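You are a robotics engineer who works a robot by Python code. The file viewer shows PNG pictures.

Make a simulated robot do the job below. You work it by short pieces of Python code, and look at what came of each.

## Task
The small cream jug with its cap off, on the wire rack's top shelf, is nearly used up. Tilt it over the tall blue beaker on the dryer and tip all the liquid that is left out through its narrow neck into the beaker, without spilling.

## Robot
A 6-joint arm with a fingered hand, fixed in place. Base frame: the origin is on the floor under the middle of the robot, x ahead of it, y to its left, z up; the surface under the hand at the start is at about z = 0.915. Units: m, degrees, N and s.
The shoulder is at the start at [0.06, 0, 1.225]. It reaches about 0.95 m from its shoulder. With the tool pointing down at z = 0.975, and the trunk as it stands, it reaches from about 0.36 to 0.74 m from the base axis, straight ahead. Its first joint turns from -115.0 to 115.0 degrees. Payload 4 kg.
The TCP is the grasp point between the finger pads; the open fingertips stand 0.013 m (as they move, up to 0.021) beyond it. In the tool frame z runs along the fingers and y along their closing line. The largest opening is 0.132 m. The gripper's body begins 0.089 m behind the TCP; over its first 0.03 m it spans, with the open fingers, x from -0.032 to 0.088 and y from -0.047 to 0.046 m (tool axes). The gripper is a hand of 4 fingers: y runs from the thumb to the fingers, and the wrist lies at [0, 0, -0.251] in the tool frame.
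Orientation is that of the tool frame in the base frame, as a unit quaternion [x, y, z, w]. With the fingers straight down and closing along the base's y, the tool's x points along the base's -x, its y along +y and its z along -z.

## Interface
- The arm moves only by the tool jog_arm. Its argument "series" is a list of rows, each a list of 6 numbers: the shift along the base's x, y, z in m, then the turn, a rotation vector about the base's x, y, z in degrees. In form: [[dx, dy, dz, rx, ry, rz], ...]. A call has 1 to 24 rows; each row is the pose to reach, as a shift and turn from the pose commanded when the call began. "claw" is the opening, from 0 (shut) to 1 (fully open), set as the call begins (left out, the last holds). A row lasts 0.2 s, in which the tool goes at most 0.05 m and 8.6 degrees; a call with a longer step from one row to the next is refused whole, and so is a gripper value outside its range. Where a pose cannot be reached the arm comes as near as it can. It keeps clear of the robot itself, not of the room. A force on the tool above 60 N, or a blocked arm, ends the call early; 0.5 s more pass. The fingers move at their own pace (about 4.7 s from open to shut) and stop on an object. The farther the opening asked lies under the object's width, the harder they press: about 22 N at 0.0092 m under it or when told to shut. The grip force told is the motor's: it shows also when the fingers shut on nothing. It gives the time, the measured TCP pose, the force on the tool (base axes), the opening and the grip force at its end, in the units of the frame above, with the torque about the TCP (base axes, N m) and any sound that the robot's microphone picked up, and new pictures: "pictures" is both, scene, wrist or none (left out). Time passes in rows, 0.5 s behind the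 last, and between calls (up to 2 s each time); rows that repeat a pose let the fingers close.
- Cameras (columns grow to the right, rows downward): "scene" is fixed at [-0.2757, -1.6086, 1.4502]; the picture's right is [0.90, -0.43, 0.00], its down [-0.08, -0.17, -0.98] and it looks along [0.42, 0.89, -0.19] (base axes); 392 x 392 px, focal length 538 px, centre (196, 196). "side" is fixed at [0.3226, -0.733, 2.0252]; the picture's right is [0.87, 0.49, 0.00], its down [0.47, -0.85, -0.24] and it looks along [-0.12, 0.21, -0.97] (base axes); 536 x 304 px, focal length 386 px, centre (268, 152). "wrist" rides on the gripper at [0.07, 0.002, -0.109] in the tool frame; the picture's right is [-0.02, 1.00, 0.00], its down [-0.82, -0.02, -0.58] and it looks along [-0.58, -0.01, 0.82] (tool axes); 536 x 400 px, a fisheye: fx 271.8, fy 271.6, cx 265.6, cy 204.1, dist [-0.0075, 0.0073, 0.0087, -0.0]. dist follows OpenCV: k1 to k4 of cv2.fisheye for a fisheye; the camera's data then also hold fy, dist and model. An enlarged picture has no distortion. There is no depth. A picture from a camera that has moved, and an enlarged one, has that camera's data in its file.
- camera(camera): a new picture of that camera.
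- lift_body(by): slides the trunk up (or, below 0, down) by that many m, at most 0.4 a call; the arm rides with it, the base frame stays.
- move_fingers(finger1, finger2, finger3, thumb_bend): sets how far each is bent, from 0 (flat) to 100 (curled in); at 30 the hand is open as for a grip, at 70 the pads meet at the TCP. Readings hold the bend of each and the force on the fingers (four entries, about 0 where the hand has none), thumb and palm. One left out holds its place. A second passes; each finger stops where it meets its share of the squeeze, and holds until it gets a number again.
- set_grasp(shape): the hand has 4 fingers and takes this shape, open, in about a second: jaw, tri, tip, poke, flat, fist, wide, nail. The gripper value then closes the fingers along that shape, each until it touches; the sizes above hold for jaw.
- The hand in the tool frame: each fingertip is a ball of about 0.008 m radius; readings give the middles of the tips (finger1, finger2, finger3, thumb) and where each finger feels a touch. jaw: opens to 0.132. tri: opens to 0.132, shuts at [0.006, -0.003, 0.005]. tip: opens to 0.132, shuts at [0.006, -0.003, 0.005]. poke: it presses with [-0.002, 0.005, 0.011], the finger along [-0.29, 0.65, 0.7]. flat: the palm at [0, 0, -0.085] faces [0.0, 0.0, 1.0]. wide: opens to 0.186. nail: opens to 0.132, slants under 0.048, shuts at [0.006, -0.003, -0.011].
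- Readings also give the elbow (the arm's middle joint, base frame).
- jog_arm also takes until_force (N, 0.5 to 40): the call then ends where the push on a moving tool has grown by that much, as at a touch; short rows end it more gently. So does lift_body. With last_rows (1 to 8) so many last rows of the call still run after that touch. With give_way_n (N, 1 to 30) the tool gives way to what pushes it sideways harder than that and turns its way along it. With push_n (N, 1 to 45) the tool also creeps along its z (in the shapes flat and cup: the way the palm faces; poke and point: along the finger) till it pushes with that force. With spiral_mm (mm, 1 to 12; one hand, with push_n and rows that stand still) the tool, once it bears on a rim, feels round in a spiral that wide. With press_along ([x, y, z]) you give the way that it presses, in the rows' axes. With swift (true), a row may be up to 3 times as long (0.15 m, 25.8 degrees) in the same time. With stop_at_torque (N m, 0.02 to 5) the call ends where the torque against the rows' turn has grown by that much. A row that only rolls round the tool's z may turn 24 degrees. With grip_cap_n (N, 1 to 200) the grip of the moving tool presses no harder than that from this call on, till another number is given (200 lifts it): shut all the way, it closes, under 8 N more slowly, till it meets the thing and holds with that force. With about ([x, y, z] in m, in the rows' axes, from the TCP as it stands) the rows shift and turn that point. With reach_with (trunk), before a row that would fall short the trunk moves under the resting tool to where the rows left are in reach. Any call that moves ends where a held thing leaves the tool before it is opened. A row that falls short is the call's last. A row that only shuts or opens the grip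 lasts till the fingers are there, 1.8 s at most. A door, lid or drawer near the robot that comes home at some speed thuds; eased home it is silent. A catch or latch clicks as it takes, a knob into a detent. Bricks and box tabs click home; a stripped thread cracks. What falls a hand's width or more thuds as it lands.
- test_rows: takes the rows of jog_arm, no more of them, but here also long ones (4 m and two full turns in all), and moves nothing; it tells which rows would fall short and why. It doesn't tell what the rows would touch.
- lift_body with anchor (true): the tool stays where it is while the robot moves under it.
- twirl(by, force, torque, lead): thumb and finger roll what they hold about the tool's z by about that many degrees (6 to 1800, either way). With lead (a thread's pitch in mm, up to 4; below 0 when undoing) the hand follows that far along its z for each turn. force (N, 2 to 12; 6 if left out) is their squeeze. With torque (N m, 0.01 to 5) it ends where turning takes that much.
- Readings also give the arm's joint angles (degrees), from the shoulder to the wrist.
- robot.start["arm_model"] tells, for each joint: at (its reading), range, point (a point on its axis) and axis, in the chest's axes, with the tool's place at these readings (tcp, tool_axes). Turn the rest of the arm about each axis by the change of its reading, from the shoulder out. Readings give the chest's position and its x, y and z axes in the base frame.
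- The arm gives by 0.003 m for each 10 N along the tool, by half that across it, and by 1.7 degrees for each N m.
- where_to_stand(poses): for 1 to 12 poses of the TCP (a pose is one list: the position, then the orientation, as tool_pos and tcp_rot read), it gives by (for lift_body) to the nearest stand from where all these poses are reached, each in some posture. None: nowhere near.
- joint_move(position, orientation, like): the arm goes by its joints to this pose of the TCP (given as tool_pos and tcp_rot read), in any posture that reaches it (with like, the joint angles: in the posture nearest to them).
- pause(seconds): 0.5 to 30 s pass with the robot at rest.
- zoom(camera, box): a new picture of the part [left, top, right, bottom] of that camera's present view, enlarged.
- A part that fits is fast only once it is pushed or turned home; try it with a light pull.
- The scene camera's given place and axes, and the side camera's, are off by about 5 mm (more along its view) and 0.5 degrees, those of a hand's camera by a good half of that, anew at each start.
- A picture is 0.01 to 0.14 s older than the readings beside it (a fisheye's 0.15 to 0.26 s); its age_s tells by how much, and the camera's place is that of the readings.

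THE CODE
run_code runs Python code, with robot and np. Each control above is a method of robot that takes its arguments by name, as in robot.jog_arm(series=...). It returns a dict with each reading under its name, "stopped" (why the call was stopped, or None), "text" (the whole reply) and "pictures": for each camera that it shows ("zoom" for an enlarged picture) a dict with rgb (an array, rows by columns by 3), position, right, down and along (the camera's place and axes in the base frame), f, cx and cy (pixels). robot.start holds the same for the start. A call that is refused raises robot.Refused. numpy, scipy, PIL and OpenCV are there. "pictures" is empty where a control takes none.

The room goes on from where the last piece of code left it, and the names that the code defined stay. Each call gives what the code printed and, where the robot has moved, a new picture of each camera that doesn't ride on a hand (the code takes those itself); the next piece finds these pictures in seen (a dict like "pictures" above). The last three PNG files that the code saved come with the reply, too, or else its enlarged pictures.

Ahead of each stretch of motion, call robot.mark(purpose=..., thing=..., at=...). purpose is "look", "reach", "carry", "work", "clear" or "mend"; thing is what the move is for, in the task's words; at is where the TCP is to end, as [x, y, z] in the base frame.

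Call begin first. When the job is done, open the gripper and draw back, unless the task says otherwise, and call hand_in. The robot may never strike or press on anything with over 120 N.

Request:
begin()

```text
The code runs in /workdir/runs/start0.
clock: 0.0
tool_pos: [0.3157, -0.261, 1.3363]
tcp_rot: [0.0, 1.0, 0.0, 0.001]
ft_force: [0.4, -0.1, 0.5]
wrist_torque: [-0.01, 0.03, 0.03]
width: 0.1317
gripper_force: 0.1
shape: jaw
bend: [30.0, 30.0, 30.0, 30.0]
finger forces: [0.1, 0.1, 0.0, 0.0, 0.0, 0.0]
fingertips: [[0.0185, 0.0737, 0.0041], [-0.0181, 0.0738, 0.0042], [-0.0179, -0.0738, 0.0053], [0.0181, -0.0731, 0.0053]]
joint angles: [45.7, 3.9, 0.0, 97.7, 0.0, 78.4, -135.7]
elbow: [0.1056, -0.0425, 1.6117]
trunk travel left (down, up): [-0.932, 0.058]
chest position: [-0.0004, 0.0002, 1.2239]
chest axes: [[1.0, 0.0004, 0.0], [-0.0004, 1.0, 0.0], [0.0, 0.0, 1.0]]
at 0 s; pictures: scene, side
```

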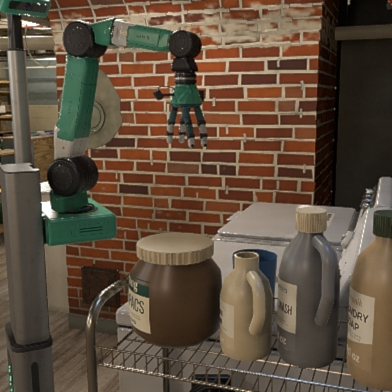

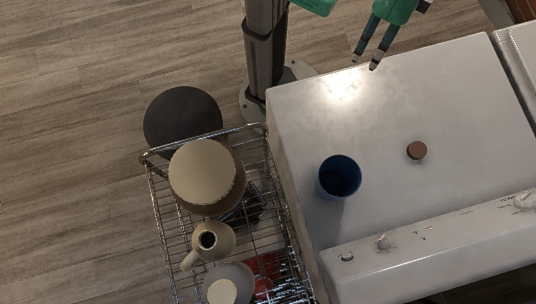

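```python
import json
from PIL import Image
print({k:v for k,v in robot.start.items() if k not in ('pictures','text')})
def save(p,name,scale=1):
    im=Image.fromarray(np.asarray(p['rgb']).astype(np.uint8))
    if scale!=1: im=im.resize((int(im.width*scale),int(im.height*scale)),Image.LANCZOS)
    im.save(name)
w=robot.camera(camera='wrist')['pictures']['wrist']; save(w,'w0.png',2)
z1=robot.zoom(camera='scene',box=[190,220,340,370])['pictures']['zoom']; save(z1,'z1.png')
z2=robot.zoom(camera='side',box=[160,200,270,304])['pictures']['zoom']; save(z2,'z2.png')
for p in (w,z1,z2): print({k:(v if k!='rgb' else v.shape) for k,v in p.items()})
```

```text
{'stopped': None, 'clock': 0.0, 'tool_pos': [0.3157, -0.261, 1.3363], 'tcp_rot': [0.0, 1.0, 0.0, 0.001], 'ft_force': [0.4, -0.1, 0.5], 'wrist_torque': [-0.01, 0.03, 0.03], 'width': 0.1317, 'gripper_force': 0.1, 'shape': 'jaw', 'bend': [30.0, 30.0, 30.0, 30.0], 'finger forces': [0.1, 0.1, 0.0, 0.0, 0.0, 0.0], 'fingertips': [[0.0185, 0.0737, 0.0041], [-0.0181, 0.0738, 0.0042], [-0.0179, -0.0738, 0.0053], [0.0181, -0.0731, 0.0053]], 'joint angles': [45.7, 3.9, 0.0, 97.7, 0.0, 78.4, -135.7], 'elbow': [0.1056, -0.0425, 1.6117], 'trunk travel left (down, up)': [-0.932, 0.058], 'chest position': [-0.0004, 0.0002, 1.2239], 'chest axes': [[1.0, 0.0004, 0.0], [-0.0004, 1.0, 0.0], [0.0, 0.0, 1.0]], 'arm_model': {'at': [45.71, 3.85, 0.0, 97.75, -0.01, 78.4, -135.73], 'range': [[-112.0, 112.0], [-18.0, 155.0], [0.0, 0.0], [2.0, 147.0], [-164.0, 164.0], [-115.0, 115.0], [-172.0, 172.0]], 'point': [[0.06, 0.0, -0.1], [0.06, 0.0, 0.0], [0.0655, -0.0056, 0.1167], [0.1043, -0.0454, 0.3865], [0.1752, -0.1181, 0.4036], [0.3148, -0.2612, 0.3626], [0.3148, -0.2612, 0.2926]], 'axis': [[0.0, 0.0, -1.0], [0.7159, 0.6982, 0.0], [0.0, 0.0, 0.0], [0.7159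, 0.6982, 0.0], [0.684, -0.7012, -0.2011], [0.7159, 0.6983, -0.0001], [-0.0001, -0.0001, -1.0]], 'slides': [False, False, False, False, False, False, False], 'tcp': [0.3148, -0.2612, 0.1112], 'tool_axes': [[-1.0, -0.0002, 0.0001], [-0.0002, 1.0, -0.0001], [-0.0001, -0.0001, -1.0]]}}
{'position': array([ 0.2456, -0.2601,  1.444 ]), 'right': array([ 2.550e-02,  9.997e-01, -9.000e-04]), 'down': array([ 0.8164, -0.0203,  0.5771]), 'along': array([ 0.577 , -0.0154, -0.8167]), 'f': 271.8, 'cx': 265.6, 'cy': 204.1, 'fy': 271.6, 'dist': array([-0.0075,  0.0073,  0.0087, -0.    ]), 'model': 'fisheye', 'age_s': 0.228, 'rgb': (400, 536, 3)}
{'position': array([-0.2757, -1.6086,  1.4502]), 'right': array([ 0.9035, -0.4285,  0.    ]), 'down': array([-0.0796, -0.1677, -0.9826]), 'along': array([ 0.4211,  0.8878, -0.1857]), 'f': 1407.3, 'cx': 15.7, 'cy': -62.7, 'age_s': 0.025, 'rgb': (392, 392, 3)}
{'position': array([ 0.3226, -0.733 ,  2.0252]), 'right': array([0.8726, 0.4885, 0.    ]), 'down': array([ 0.4739, -0.8465, -0.2425]), 'along': array([-0.1185,  0.2116, -0.9701]), 'f': 1129.3, 'cx': 422.9, 'cy': -140.3, 'age_s': 0.025, 'rgb': (304, 536, 3)}
at 0 s; pictures: w0.png, z1.png, z2.png
```

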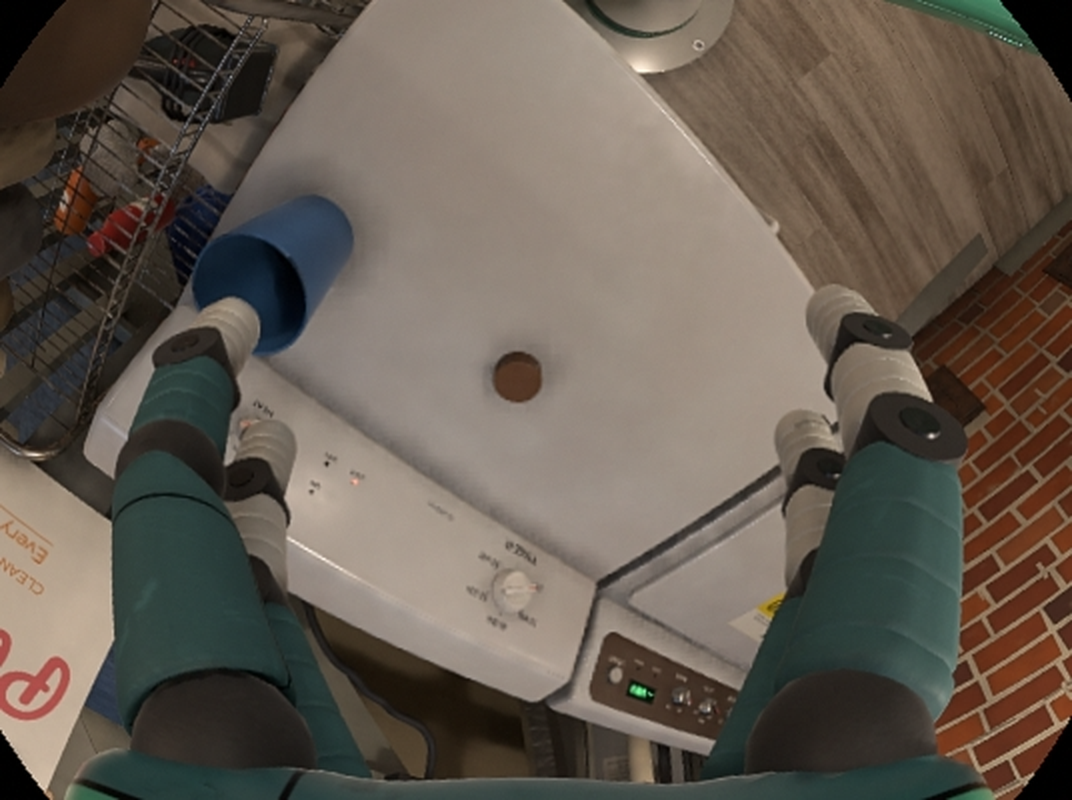

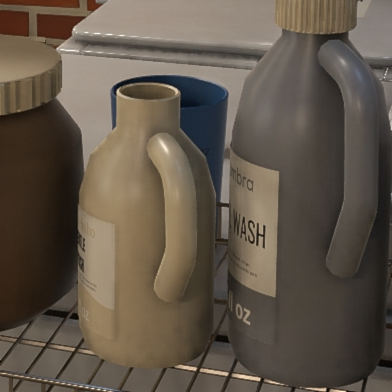

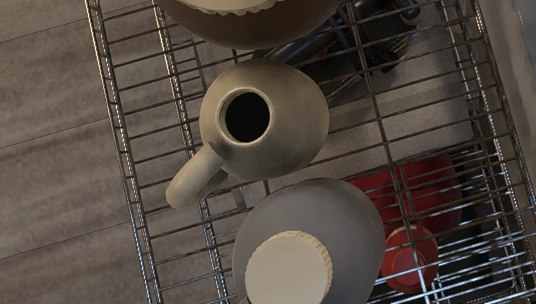

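```python
sc=robot.camera(camera='scene')['pictures']['scene']; sd=robot.camera(camera='side')['pictures']['side']
save(sc,'sc.png',3); save(sd,'sd.png',3)
def ray(p,u,v):
    if p.get('model')=='fisheye':
        import cv2
        K=np.array([[p['f'],0,p['cx']],[0,p['fy'],p['cy']],[0,0,1]])
        x,y=cv2.fisheye.undistortPoints(np.array([[[u,v]]],float),K,np.array(p['dist'],float))[0,0]
    else:
        x=(u-p['cx'])/p['f']; y=(v-p['cy'])/p['f']
    d=np.array(p['along'])+x*np.array(p['right'])+y*np.array(p['down'])
    return np.array(p['position'],float),d/np.linalg.norm(d)
def proj(p,X):
    X=np.atleast_2d(X)-np.array(p['position'])
    c=np.stack([X@np.array(p['right']),X@np.array(p['down']),X@np.array(p['along'])],1)
    if p.get('model')=='fisheye':
        r=np.hypot(c[:,0],c[:,1]); th=np.arctan2(r,c[:,2]); k=p['dist']
        td=th*(1+k[0]*th**2+k[1]*th**4+k[2]*th**6+k[3]*th**8)
        return np.stack([p['cx']+p['f']*td*c[:,0]/r,p['cy']+p['fy']*td*c[:,1]/r],1)
    return np.stack([p['cx']+p['f']*c[:,0]/c[:,2],p['cy']+p['f']*c[:,1]/c[:,2]],1)
def tri(*rays):
    A=np.zeros((3,3));b=np.zeros(3)
    for o,d in rays:
        M=np.eye(3)-np.outer(d,d);A+=M;b+=M@o
    X=np.linalg.solve(A,b)
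    return X,[float(np.linalg.norm(np.cross(X-o,d))) for o,d in rays]
def atz(r,z):
    o,d=r; return o+d*(z-o[2])/d[2]
print('mouth',tri(ray(z1,148,91.5),ray(z2,245.5,117)))
print('handle top',tri(ray(z1,172,148),ray(z2,185,190)))
print('beaker',tri(ray(z1,170,92),ray(sd,340,175.5)))
```

```text
mouth (array([ 0.2063368 , -0.78679878,  1.1620563 ]), [0.009369327704306242, 0.009369327704306344])
handle top (array([ 0.18904426, -0.85383976,  1.14371352]), [0.006001791322990437, 0.006001791322990583])
beaker (array([ 0.40438546, -0.49233331,  1.0547973 ]), [0.011998067037070112, 0.011998067037070324])
at 0 s; pictures: sc.png, sd.png
```

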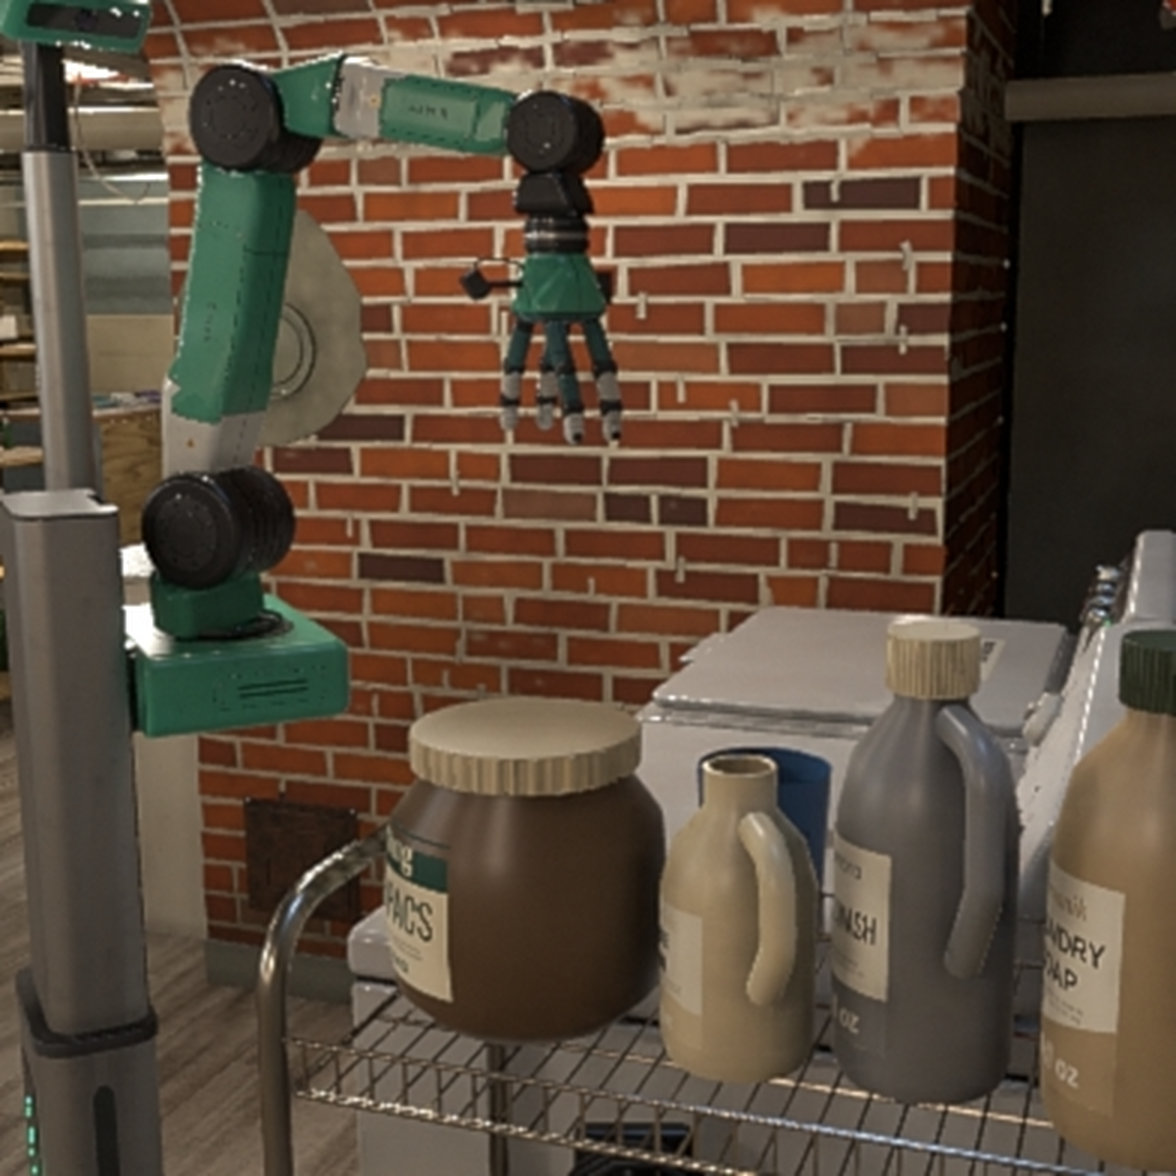

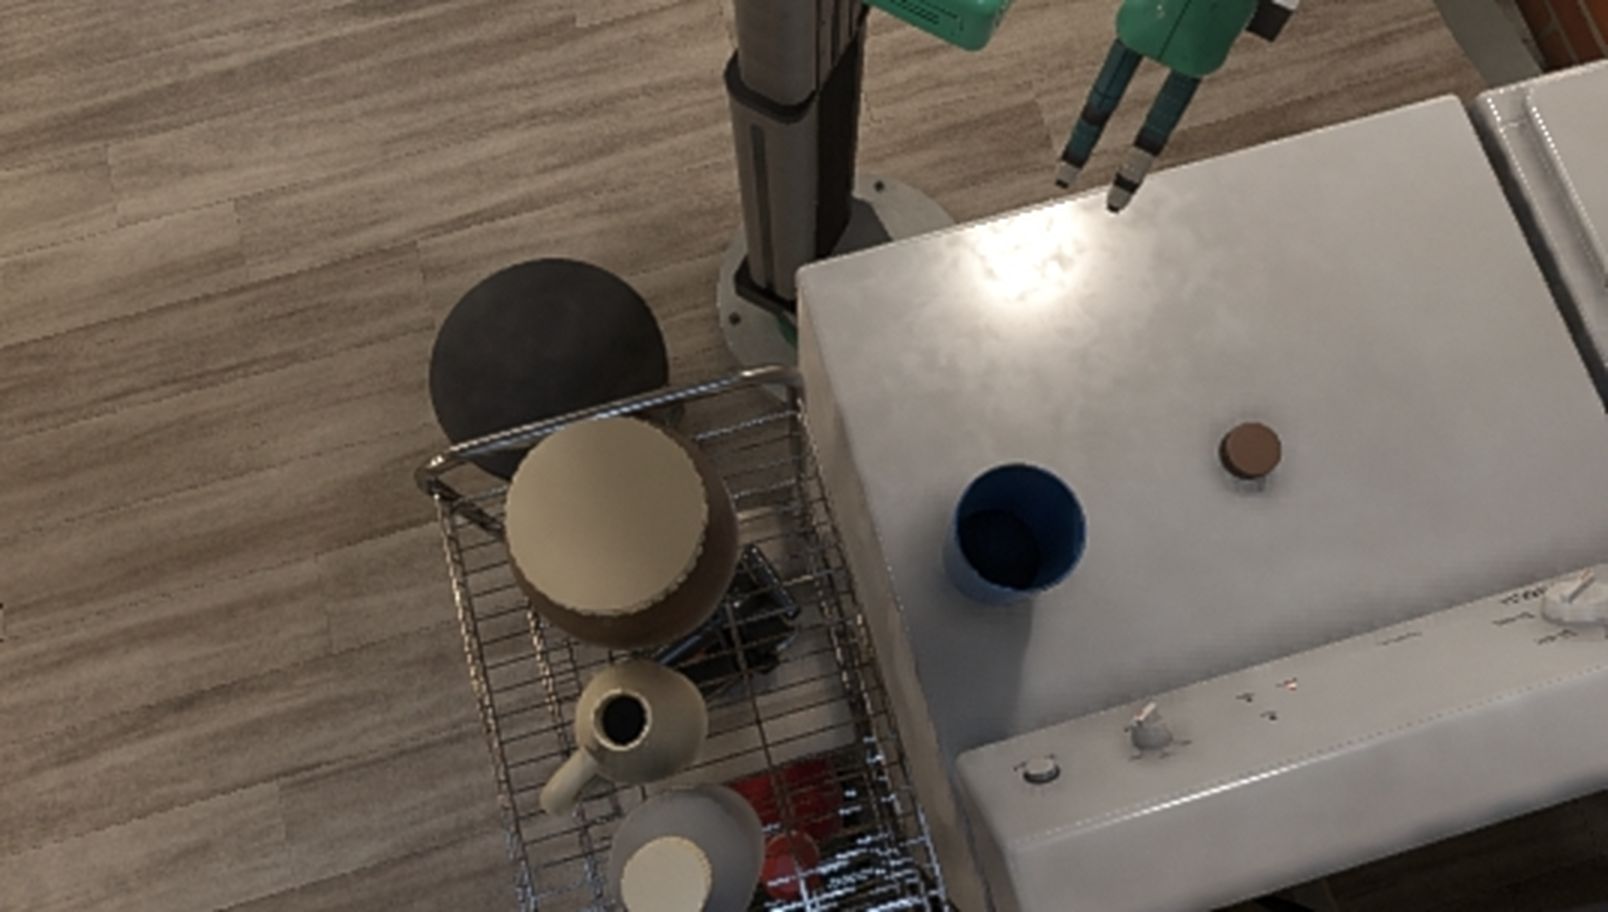

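```python
from scipy.spatial.transform import Rotation as R
from PIL import ImageDraw
S=robot.start
R0=R.from_quat(S['tcp_rot']); P0=np.array(S['tool_pos'])
tipsW=P0+R0.apply(np.array(S['fingertips']))
print(tipsW)
def overlay(p,pts,name,scale=2,col='red',r=2):
    im=Image.fromarray(np.asarray(p['rgb']).astype(np.uint8))
    im=im.resize((int(im.width*scale),int(im.height*scale)),Image.LANCZOS)
    d=ImageDraw.Draw(im)
    if len(pts):
      for u,v in proj(p,pts):
        u*=scale;v*=scale
        d.ellipse([u-r,v-r,u+r,v+r],outline=col)
    im.save(name)
za=robot.zoom(camera='scene',box=[155,95,220,160])['pictures']['zoom']
zb=robot.zoom(camera='side',box=[335,25,425,76])['pictures']['zoom']
overlay(za,tipsW,'za.png');overlay(zb,tipsW,'zb.png')
print(proj(za,tipsW)*2,proj(zb,tipsW)*2)
zc=robot.zoom(camera='side',box=[300,125,450,210])['pictures']['zoom']; save(zc,'zc.png',2)
```

```text
[[ 0.29720824 -0.1873      1.33216301]
 [ 0.33380836 -0.1872      1.33213621]
 [ 0.33361056 -0.3348      1.33103581]
 [ 0.29761064 -0.3341      1.33096381]]
[[105.29525168 502.78154119]
 [248.45778599 497.73938707]
 [516.20534545 549.93640405]
 [363.59813922 556.10335864]] [[ 624.37985814 -267.21379807]
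 [ 819.29561399 -175.89315084]
 [ 443.99541921  518.06045844]
 [ 248.7386871   417.25556649]]
at 0 s; pictures: za.png, zb.png, zc.png
```

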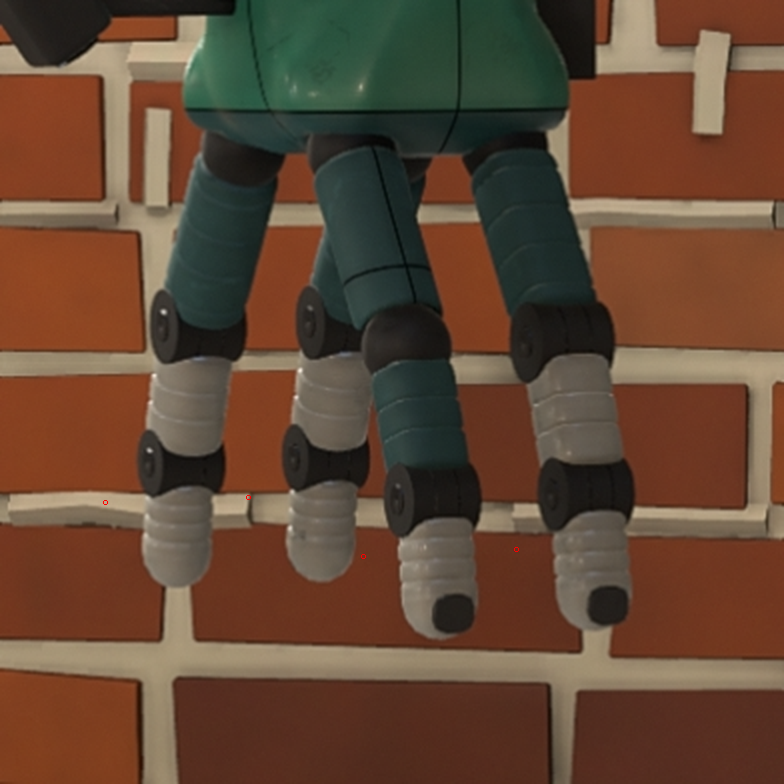

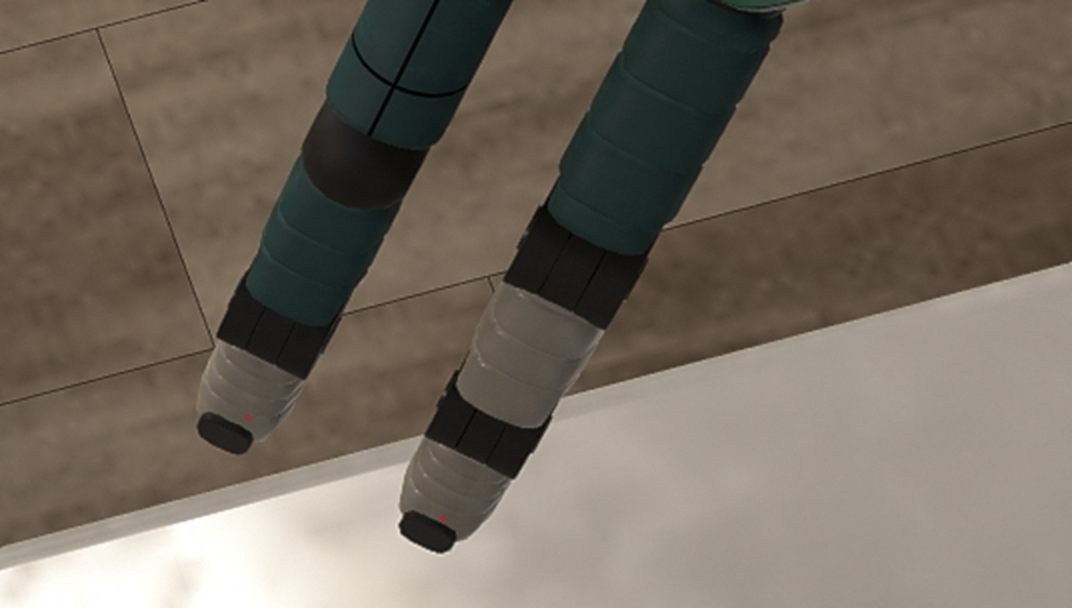

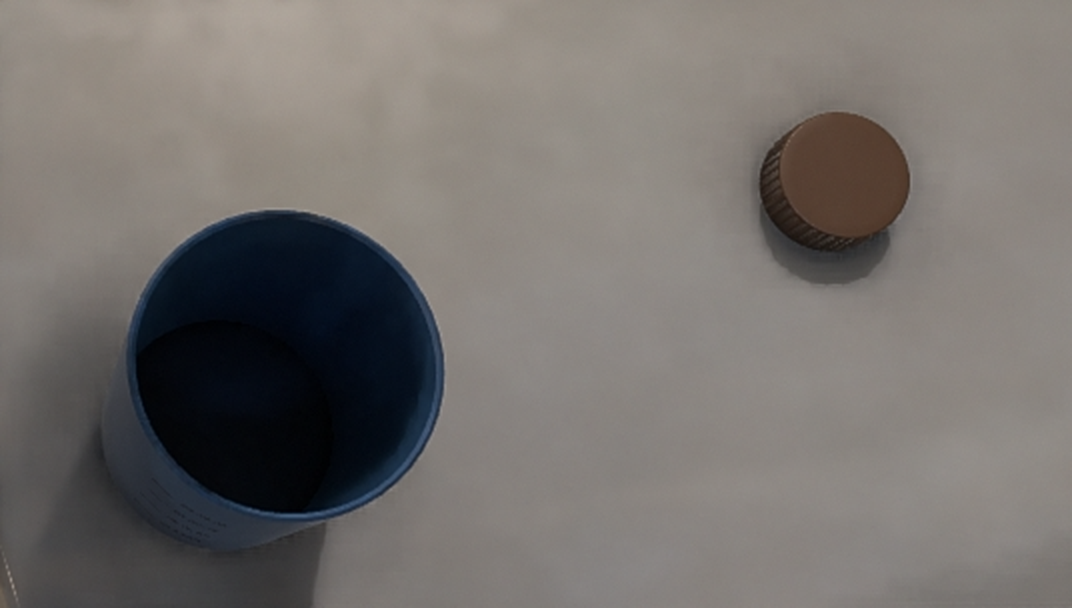

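```python
zw1=robot.zoom(camera='wrist',box=[75,85,205,185])['pictures']['zoom']; save(zw1,'zw1.png',2)
zs1=robot.zoom(camera='scene',box=[218,235,284,301])['pictures']['zoom']; save(zs1,'zs1.png',2)
zd1=robot.zoom(camera='side',box=[155,215,261,275])['pictures']['zoom']; save(zd1,'zd1.png',2)
for p in (zw1,zs1,zd1): print({k:(v if k!='rgb' else v.shape) for k,v in p.items()})
```

```text
{'position': array([ 0.2456, -0.2601,  1.444 ]), 'right': array([ 2.550e-02,  9.997e-01, -9.000e-04]), 'down': array([ 0.8164, -0.0203,  0.5771]), 'along': array([ 0.577 , -0.0154, -0.8167]), 'f': 773.8, 'cx': 711.7, 'cy': 518.2, 'age_s': 0.228, 'rgb': (536, 536, 3)}
{'position': array([-0.2757, -1.6086,  1.4502]), 'right': array([ 0.9035, -0.4285,  0.    ]), 'down': array([-0.0796, -0.1677, -0.9826]), 'along': array([ 0.4211,  0.8878, -0.1857]), 'f': 3198.4, 'cx': -130.7, 'cy': -231.6, 'age_s': 0.025, 'rgb': (392, 392, 3)}
{'position': array([ 0.3226, -0.733 ,  2.0252]), 'right': array([0.8726, 0.4885, 0.    ]), 'down': array([ 0.4739, -0.8465, -0.2425]), 'along': array([-0.1185,  0.2116, -0.9701]), 'f': 1953.6, 'cx': 571.4, 'cy': -318.3, 'age_s': 0.025, 'rgb': (304, 536, 3)}
at 0 s; pictures: zw1.png, zs1.png, zd1.png
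```

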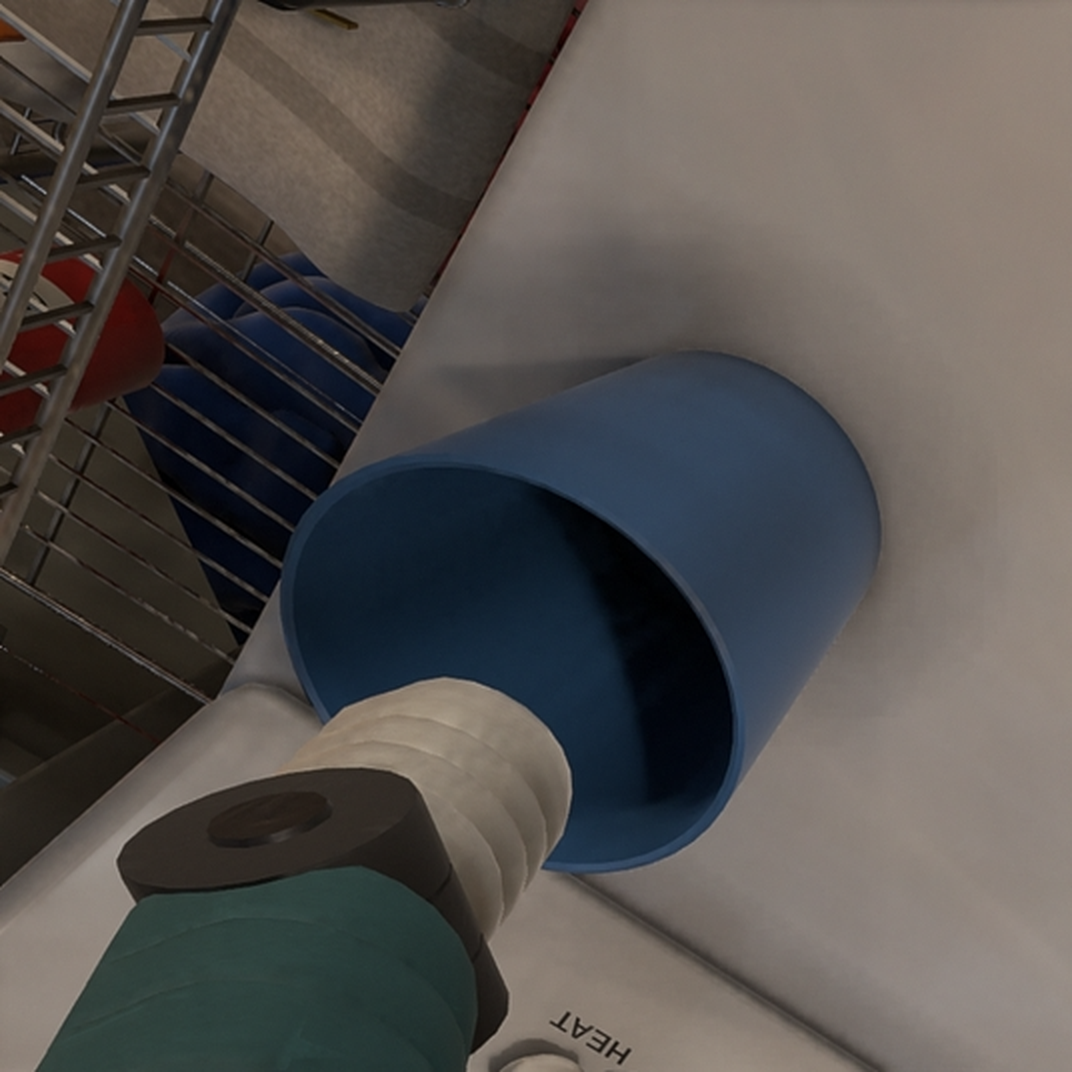

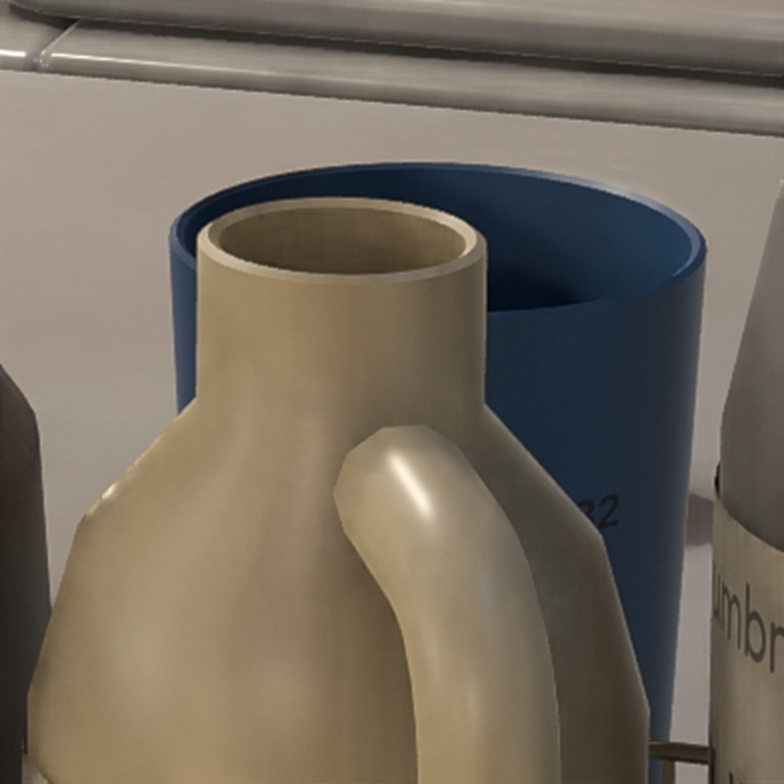

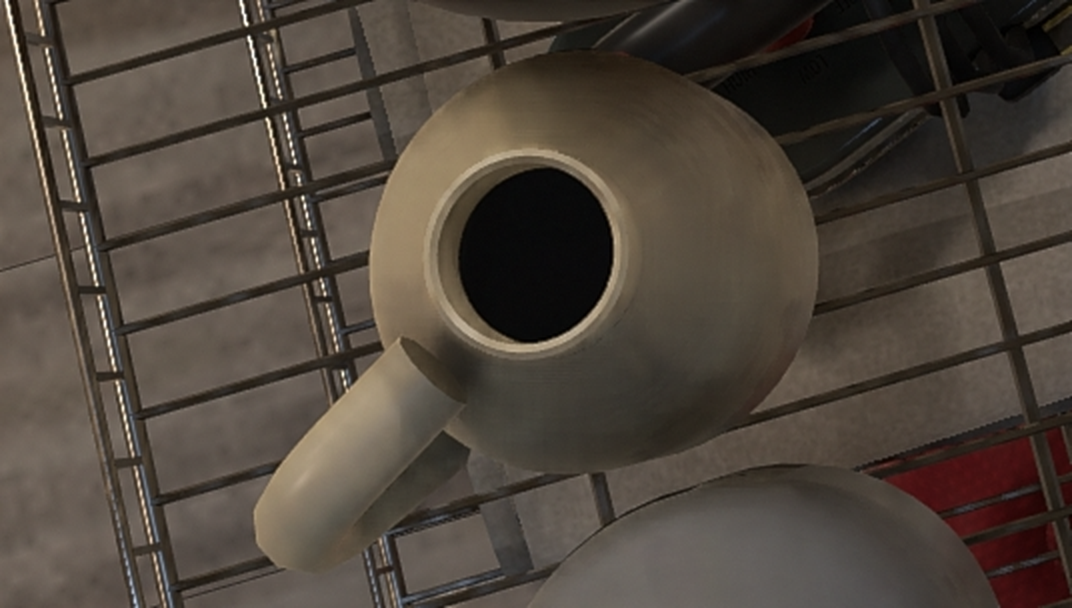

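```python
from scipy.optimize import least_squares
def corr(p,c):
    q=dict(p); Rr=R.from_rotvec(c[3:6])
    q['position']=np.array(p['position'])+c[:3]
    for k in ('right','down','along'): q[k]=Rr.apply(np.array(p[k]))
    return q
tips_sc=np.array([[177,553],[321,548],[593,593],[438,601]])/2
tips_sd=np.array([[443,500],[241,402]])/2
bk_w=np.array([[281,600],[300,527],[350,476],[430,453],[520,468],[600,510],[680,577],[728,655],[746,740],[728,808],[680,853],[590,873],[318,715],[292,660]])/2
bk_d=np.array([[127,350],[147,285],[200,231],[280,209],[360,233],[420,290],[444,370],[420,455],[370,503],[295,522],[220,503],[160,450]])/2
bk_s=np.array([[169,240],[707,250],[420,161],[520,312],[600,305],[660,290],[600,181],[250,180]])/2
bkb_w=np.array([[710,350],[780,372],[840,428],[872,485],[881,535]])/2
bkb_d=np.array([[103,430],[125,500],[170,538],[220,550]])/2
jm_d=np.array([[423,255],[527,149],[629,255],[527,359],[453,180],[600,182],[598,328],[453,328]])/2
jm_s=np.array([[196,240],[487,243],[340,197],[340,283],[250,206],[440,209],[250,273],[440,273]])/2
def circ_res(p,pts,c,r):
    t=np.linspace(0,2*np.pi,1440)
    uv=proj(p,c+r*np.stack([np.cos(t),np.sin(t),0*t],1))
    cen=uv.mean(0); out=[]
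    for q in pts:
        i=np.argmin(((uv[:-1]-q)**2).sum(1)); tg=uv[i+1]-uv[i]; n=np.array([tg[1],-tg[0]])/np.linalg.norm(tg)
        out.append((q-uv[i])@n)
    return np.array(out)/p['f']
def res(x):
    cs,cd,cw=x[0:6],x[6:12],x[12:18]; B=x[18:21];rb=x[21];J=x[22:25];rj=x[25];C=x[26:29];rbb=x[29];zb_=x[30]
    r=[]
    r+=list((proj(corr(za,cs),tipsW)-tips_sc).ravel()/za['f']/0.0008)
    r+=list((proj(corr(zb,cd),tipsW[2:])-tips_sd).ravel()/zb['f']/0.0015)
    r+=list(circ_res(corr(zw1,cw),bk_w,B,rb)/0.002)
    r+=list(circ_res(corr(zc,cd),bk_d,B,rb)/0.0008)
    r+=list(circ_res(corr(zs1,cs),bk_s,B,rb)/0.0005)
    Bb=np.array([B[0],B[1],zb_])
    r+=list(circ_res(corr(zw1,cw),bkb_w,Bb,rbb)/0.003)
    r+=list(circ_res(corr(zc,cd),bkb_d,Bb,rbb)/0.0015)
    r+=[(zb_-0.915)/0.004]
    r+=list(circ_res(corr(zd1,cd),jm_d,J,rj)/0.0006)
    r+=list(circ_res(corr(zs1,cs),jm_s,J,rj)/0.0005)
    r+=list((proj(corr(zc,cd),C)[0]-np.array([845,175])/2)/zc['f']/0.001)
    r+=list((proj(corr(w,cw),C)[0]-np.array([517,381])/2)/w['f']/0.004)
    for c,s in ((cs,1),(cd,1),(cw,0.6)):
        r+=list(c[:3]/(0.005*s))+list(c[3:]/(np.radians(0.5)*s))
    return np.array(r)
x0=np.r_[np.zeros(18),0.40,-0.49,1.06,0.055,0.2,-0.787,1.165,0.022,0.5,-0.29,0.94,0.045,0.915]
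f=least_squares(res,x0,x_scale=0.01); x=f.x
np.set_printoptions(precision=4,suppress=True,linewidth=150)
print(f.cost); print(x[:18].reshape(3,6)); print('beaker',x[18:22],'jug',x[22:26],'cap',x[26:29],x[29:])
print(np.sqrt(np.diag(np.linalg.inv(f.jac.T@f.jac)))[18:])
cs,cd,cw=x[0:6],x[6:12],x[12:18]; B=x[18:21];J=x[22:25]
```

```text
11.420307770374173
[[-0.0025  0.0048  0.0009  0.0084  0.003   0.0079]
 [ 0.0035 -0.0017  0.005  -0.004   0.0012  0.002 ]
 [ 0.0009  0.0011 -0.002   0.0027 -0.0025  0.0008]]
beaker [ 0.3962 -0.4935  1.066   0.056 ] jug [ 0.2007 -0.7874  1.1695  0.0221] cap [ 0.5686 -0.2807  0.9382] [0.0486 0.9146]
[0.0014 0.0016 0.0015 0.0002 0.0018 0.0021 0.0016 0.0002 0.0026 0.0028 0.0058 0.0011 0.0034]
at 0 s; pictures: none, as the robot has not moved
```

```python
zs2=corr(robot.zoom(camera='scene',box=[187,246,307,366])['pictures']['zoom'],cs); save(zs2,'zs2.png',3)
scC=corr(sc,cs); sdC=corr(sd,cd); zd1C=corr(zd1,cd); zs1C=corr(zs1,cs)
zd2=corr(robot.zoom(camera='side',box=[110,120,330,304])['pictures']['zoom'],cd); save(zd2,'zd2.png',3)
print('jar lid',tri(ray(scC,526/3,727/3),ray(sdC,606/3,514/3)))
print('grey cap',tri(ray(scC,934/3,628/3),ray(sdC,665/3,880/3)))
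```

```text
jar lid (array([ 0.1123, -0.6637,  1.1739]), [5.2310671904403086e-05, 5.231067190442762e-05])
grey cap (array([ 0.2901, -0.8528,  1.2582]), [0.001211061669647792, 0.0012110616696478563])
at 0 s; pictures: zs2.png, zd2.png
```

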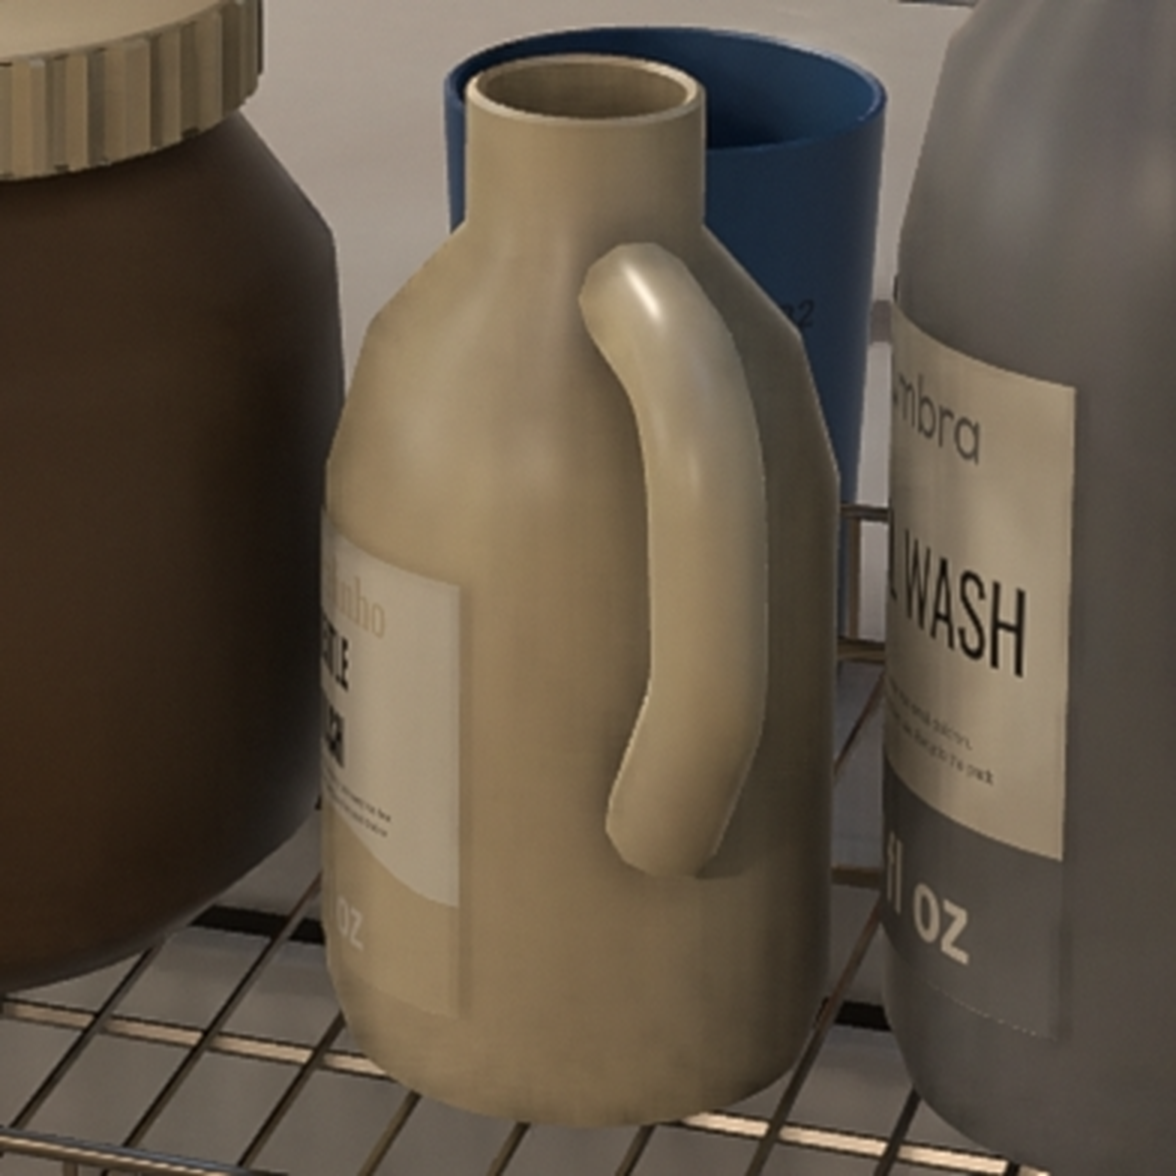

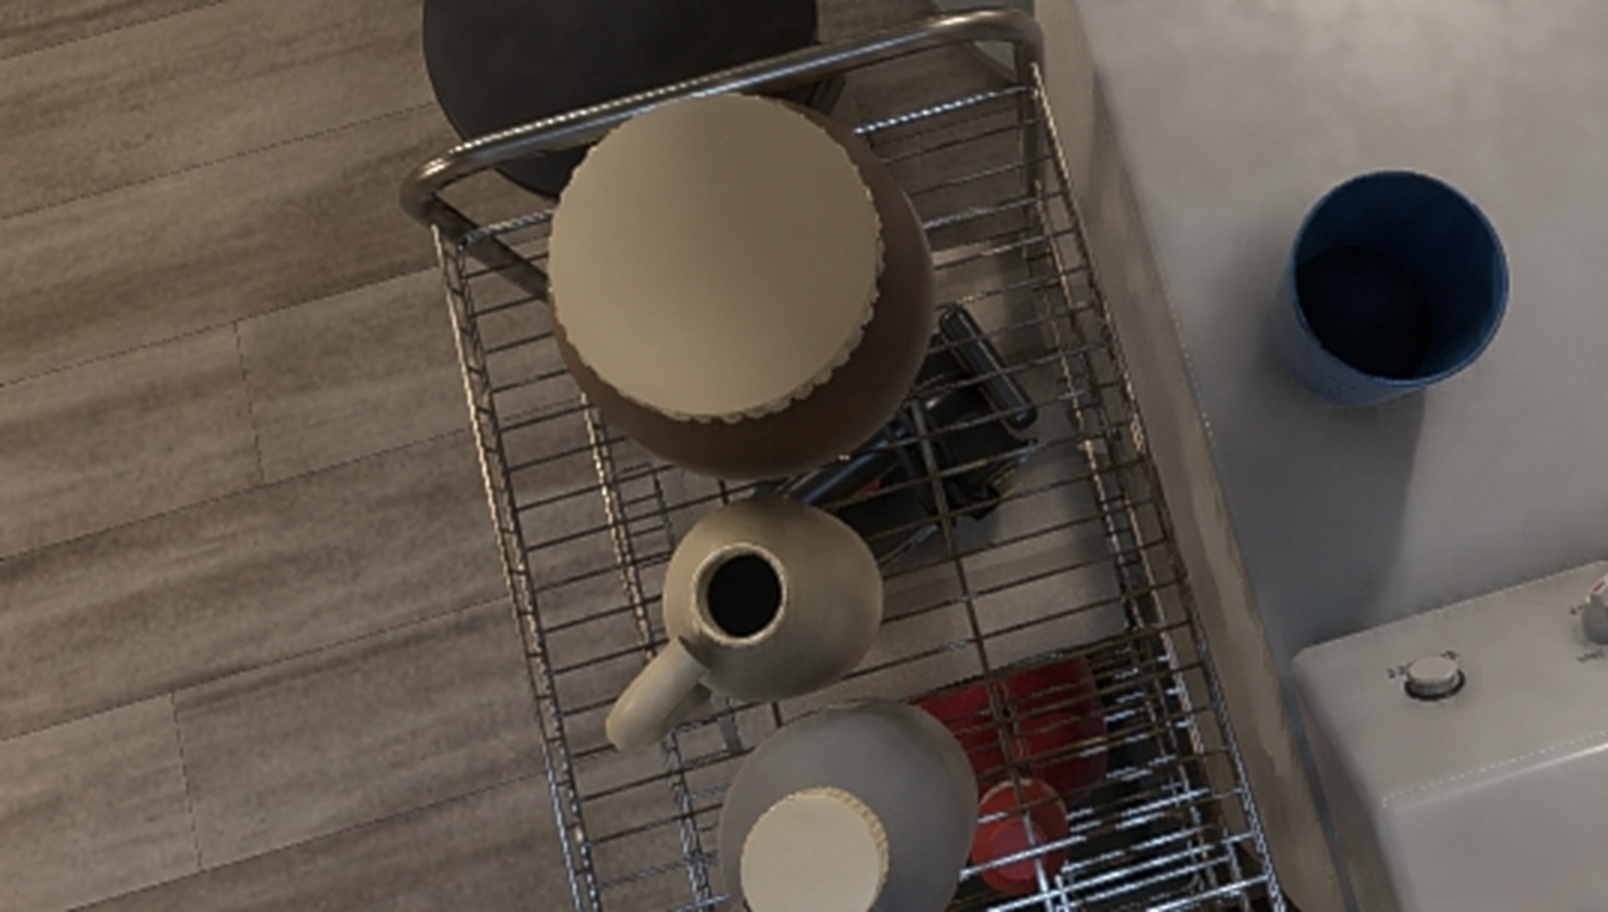

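```python
def prof(p,u,v,axis):
    o,d=ray(p,u,v); t=((axis[:2]-o[:2])@d[:2])/(d[:2]@d[:2]); X=o+t*d
    return round(float(np.cross(d[:2]/np.linalg.norm(d[:2]),X[:2]-axis[:2])),4), round(float(X[2]),4)
for uv in [(466,90),(466,220),(370,322),(328,460),(321,600),(328,960),(350,1030),(706,90),(705,225),(800,333),(839,470),(828,980),(805,1050)]:
    print(uv,prof(zs2,uv[0]/3,uv[1]/3,J))
JAR=np.array([0.1123,-0.6637,1.1739]); GR=np.array([0.2901,-0.8528,1.2582])
for uv in [(410,735),(641,735),(641,765),(388,815),(660,810),(385,860),(666,860),(390,970),(660,985)]: print('jar',uv,prof(scC,uv[0]/3,uv[1]/3,JAR))
for uv in [(887,630),(981,630),(888,690),(858,745),(834,815),(1020,830),(1012,1050),(832,1040)]: print('grey',uv,prof(scC,uv[0]/3,uv[1]/3,GR))
for r_ in (0.04,0.043,0.047):
    o,d=ray(zs2,575/3,1126/3); t=(((J[:2]-o[:2])@d[:2])/np.linalg.norm(d[:2])-r_)/np.linalg.norm(d[:2]); print('bottom',r_,o+t*d)
def circle(c,r,n=60):
    t=np.linspace(0,2*np.pi,n,endpoint=False); return np.array(c)+r*np.stack([np.cos(t),np.sin(t),0*t],1)
pts=np.vstack([circle([J[0],J[1],z],r) for z,r in [(1.1695,.022),(1.095,.049),(0.995,.049)]])
overlay(zd1C,pts,'o1.png',2); overlay(zs2,pts,'o2.png',2)
print('handle top root',tri(ray(zs2,640/3,245/3),ray(zd1C,428/2,380/2)))
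print('handle outer',atz(ray(zd1C,270/2,560/2),1.11))
```

```text
(466, 90) (0.022, 1.1691)
(466, 220) (0.0218, 1.144)
(370, 322) (0.0396, 1.124)
(328, 460) (0.0474, 1.0969)
(321, 600) (0.0487, 1.0691)
(328, 960) (0.0472, 0.9963)
(350, 1030) (0.043, 0.9818)
(706, 90) (-0.0223, 1.1701)
(705, 225) (-0.0225, 1.1441)
(800, 333) (-0.0403, 1.124)
(839, 470) (-0.0479, 1.0978)
(828, 980) (-0.0478, 0.996)
(805, 1050) (-0.0437, 0.9814)
jar (410, 735) (0.0751, 1.1714)
jar (641, 735) (-0.0747, 1.1687)
jar (641, 765) (-0.0747, 1.1485)
jar (388, 815) (0.0907, 1.1187)
jar (660, 810) (-0.0871, 1.1183)
jar (385, 860) (0.0935, 1.0883)
jar (666, 860) (-0.0911, 1.0842)
jar (390, 970) (0.0924, 1.0119)
jar (660, 985) (-0.0873, 0.9966)
grey (887, 630) (0.0257, 1.2562)
grey (981, 630) (-0.0278, 1.2582)
grey (888, 690) (0.0241, 1.2201)
grey (858, 745) (0.0408, 1.186)
grey (834, 815) (0.0539, 1.1423)
grey (1020, 830) (-0.0543, 1.14)
grey (1012, 1050) (-0.0552, 1.0019)
grey (832, 1040) (0.0522, 0.9978)
bottom 0.04 [ 0.1807 -0.822   0.9835]
bottom 0.043 [ 0.1791 -0.8246  0.985 ]
bottom 0.047 [ 0.1771 -0.828   0.9871]
handle top root (array([ 0.1929, -0.8217,  1.1507]), [0.000523432011035388, 0.0005234320110355018])
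handle outer [ 0.1769 -0.8769  1.11  ]
at 0 s; pictures: o1.png, o2.png
```

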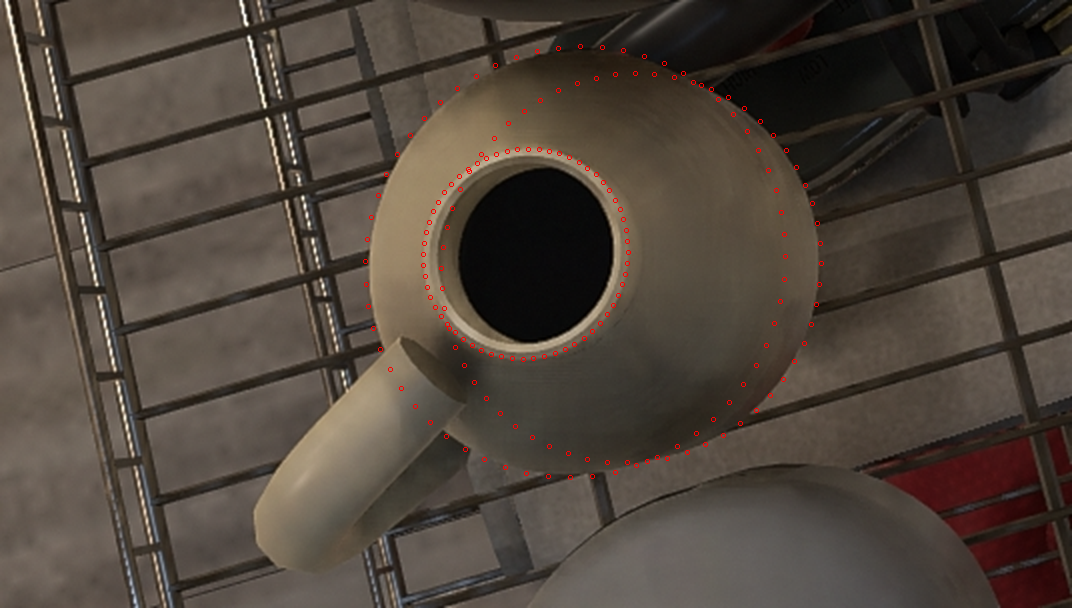

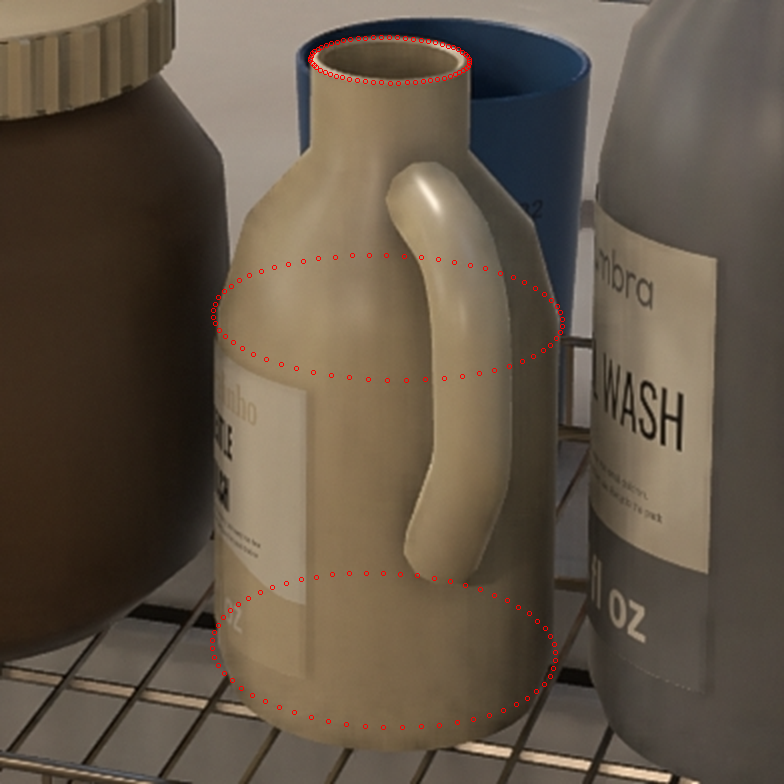

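```python
zh=corr(robot.zoom(camera='scene',box=[120,22,250,152])['pictures']['zoom'],cs); save(zh,'zh.png',3)
zaC=corr(za,cs)
def onx(p,u,v,xw):
    o,d=ray(p,u,v); X=o+d*(xw-o[0])/d[0]; return R0.inv().apply(X-P0)
for uv in [(240,150),(198,326),(182,461),(177,553)]: print('f1',onx(zaC,uv[0]/2,uv[1]/2,tipsW[0,0]))
for uv in [(505,150),(562,343),(586,494),(593,593)]: print('f3',onx(zaC,uv[0]/2,uv[1]/2,tipsW[2,0]))
for nm,uv,z in [('dryer corner',(800,268),.915),('dryer edge',(900,600),.915),('dryer edge',(950,755),.915),('dryer corner2',(1458,97),.915),('console foot',(960,752),.93),('console foot',(1600,565),.93),('console top',(1010,848),1.07),('hoop',(795,378),1.1),('hoop',(425,475),1.1),('rail',(803,410),1.01),('rail',(945,905),1.01),('rail l',(437,500),1.01),('rail l',(522,905),1.01)]:
    print(nm,atz(ray(sdC,uv[0]/3,uv[1]/3),z))
print('rail at post',tri(ray(scC,290/3,1040/3),ray(sdC,437/3,500/3)))
print('hoop corner',tri(ray(scC,310/3,880/3),ray(sdC,445/3,462/3)))
wC=corr(w,cw)
print('console top corner',tri(ray(wC,88/2,452/2),ray(sdC,1010/3,848/3)))
pts=np.vstack([circle([JAR[0],JAR[1],z],r) for z,r in [(1.174,.075),(1.085,.092),(1.01,.092)]]+[circle([GR[0],GR[1],z],r) for z,r in [(1.258,.027),(1.14,.054),(1.0,.054)]])
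overlay(zd2,pts,'o1.png',3)
```

```text
f1 [ 0.0183  0.0327 -0.0891]
f1 [ 0.0184  0.0592 -0.0487]
f1 [ 0.0185  0.0702 -0.017 ]
f1 [0.0185 0.0742 0.0047]
f3 [-0.0181 -0.0312 -0.0894]
f3 [-0.018  -0.0599 -0.0485]
f3 [-0.0179 -0.0716 -0.0165]
f3 [-0.0179 -0.0749  0.0046]
dryer corner [ 0.0866 -0.3241  0.915 ]
dryer edge [ 0.3385 -0.5754  0.915 ]
dryer edge [ 0.4474 -0.6797  0.915 ]
dryer corner2 [0.6048 0.1918 0.915 ]
console foot [ 0.4525 -0.6736  0.93  ]
console foot [ 0.9043 -0.2212  0.93  ]
console top [ 0.5045 -0.7271  1.07  ]
hoop [ 0.1713 -0.4807  1.1   ]
hoop [-0.0534 -0.7028  1.1   ]
rail [ 0.1779 -0.4793  1.01  ]
rail [ 0.4892 -0.7929  1.01  ]
rail l [-0.0678 -0.7137  1.01  ]
rail l [ 0.1841 -0.9647  1.01  ]
rail at post (array([-0.0645, -0.7142,  1.0157]), [0.0011360956825259222, 0.0011360956825259443])
hoop corner (array([-0.0421, -0.6864,  1.1029]), [0.001865111811119072, 0.0018651118111191148])
console top corner (array([ 0.5069, -0.7224,  1.1184]), [0.012285924332747054, 0.01228592433274704])
at 0 s; pictures: zh.png, o1.png
```

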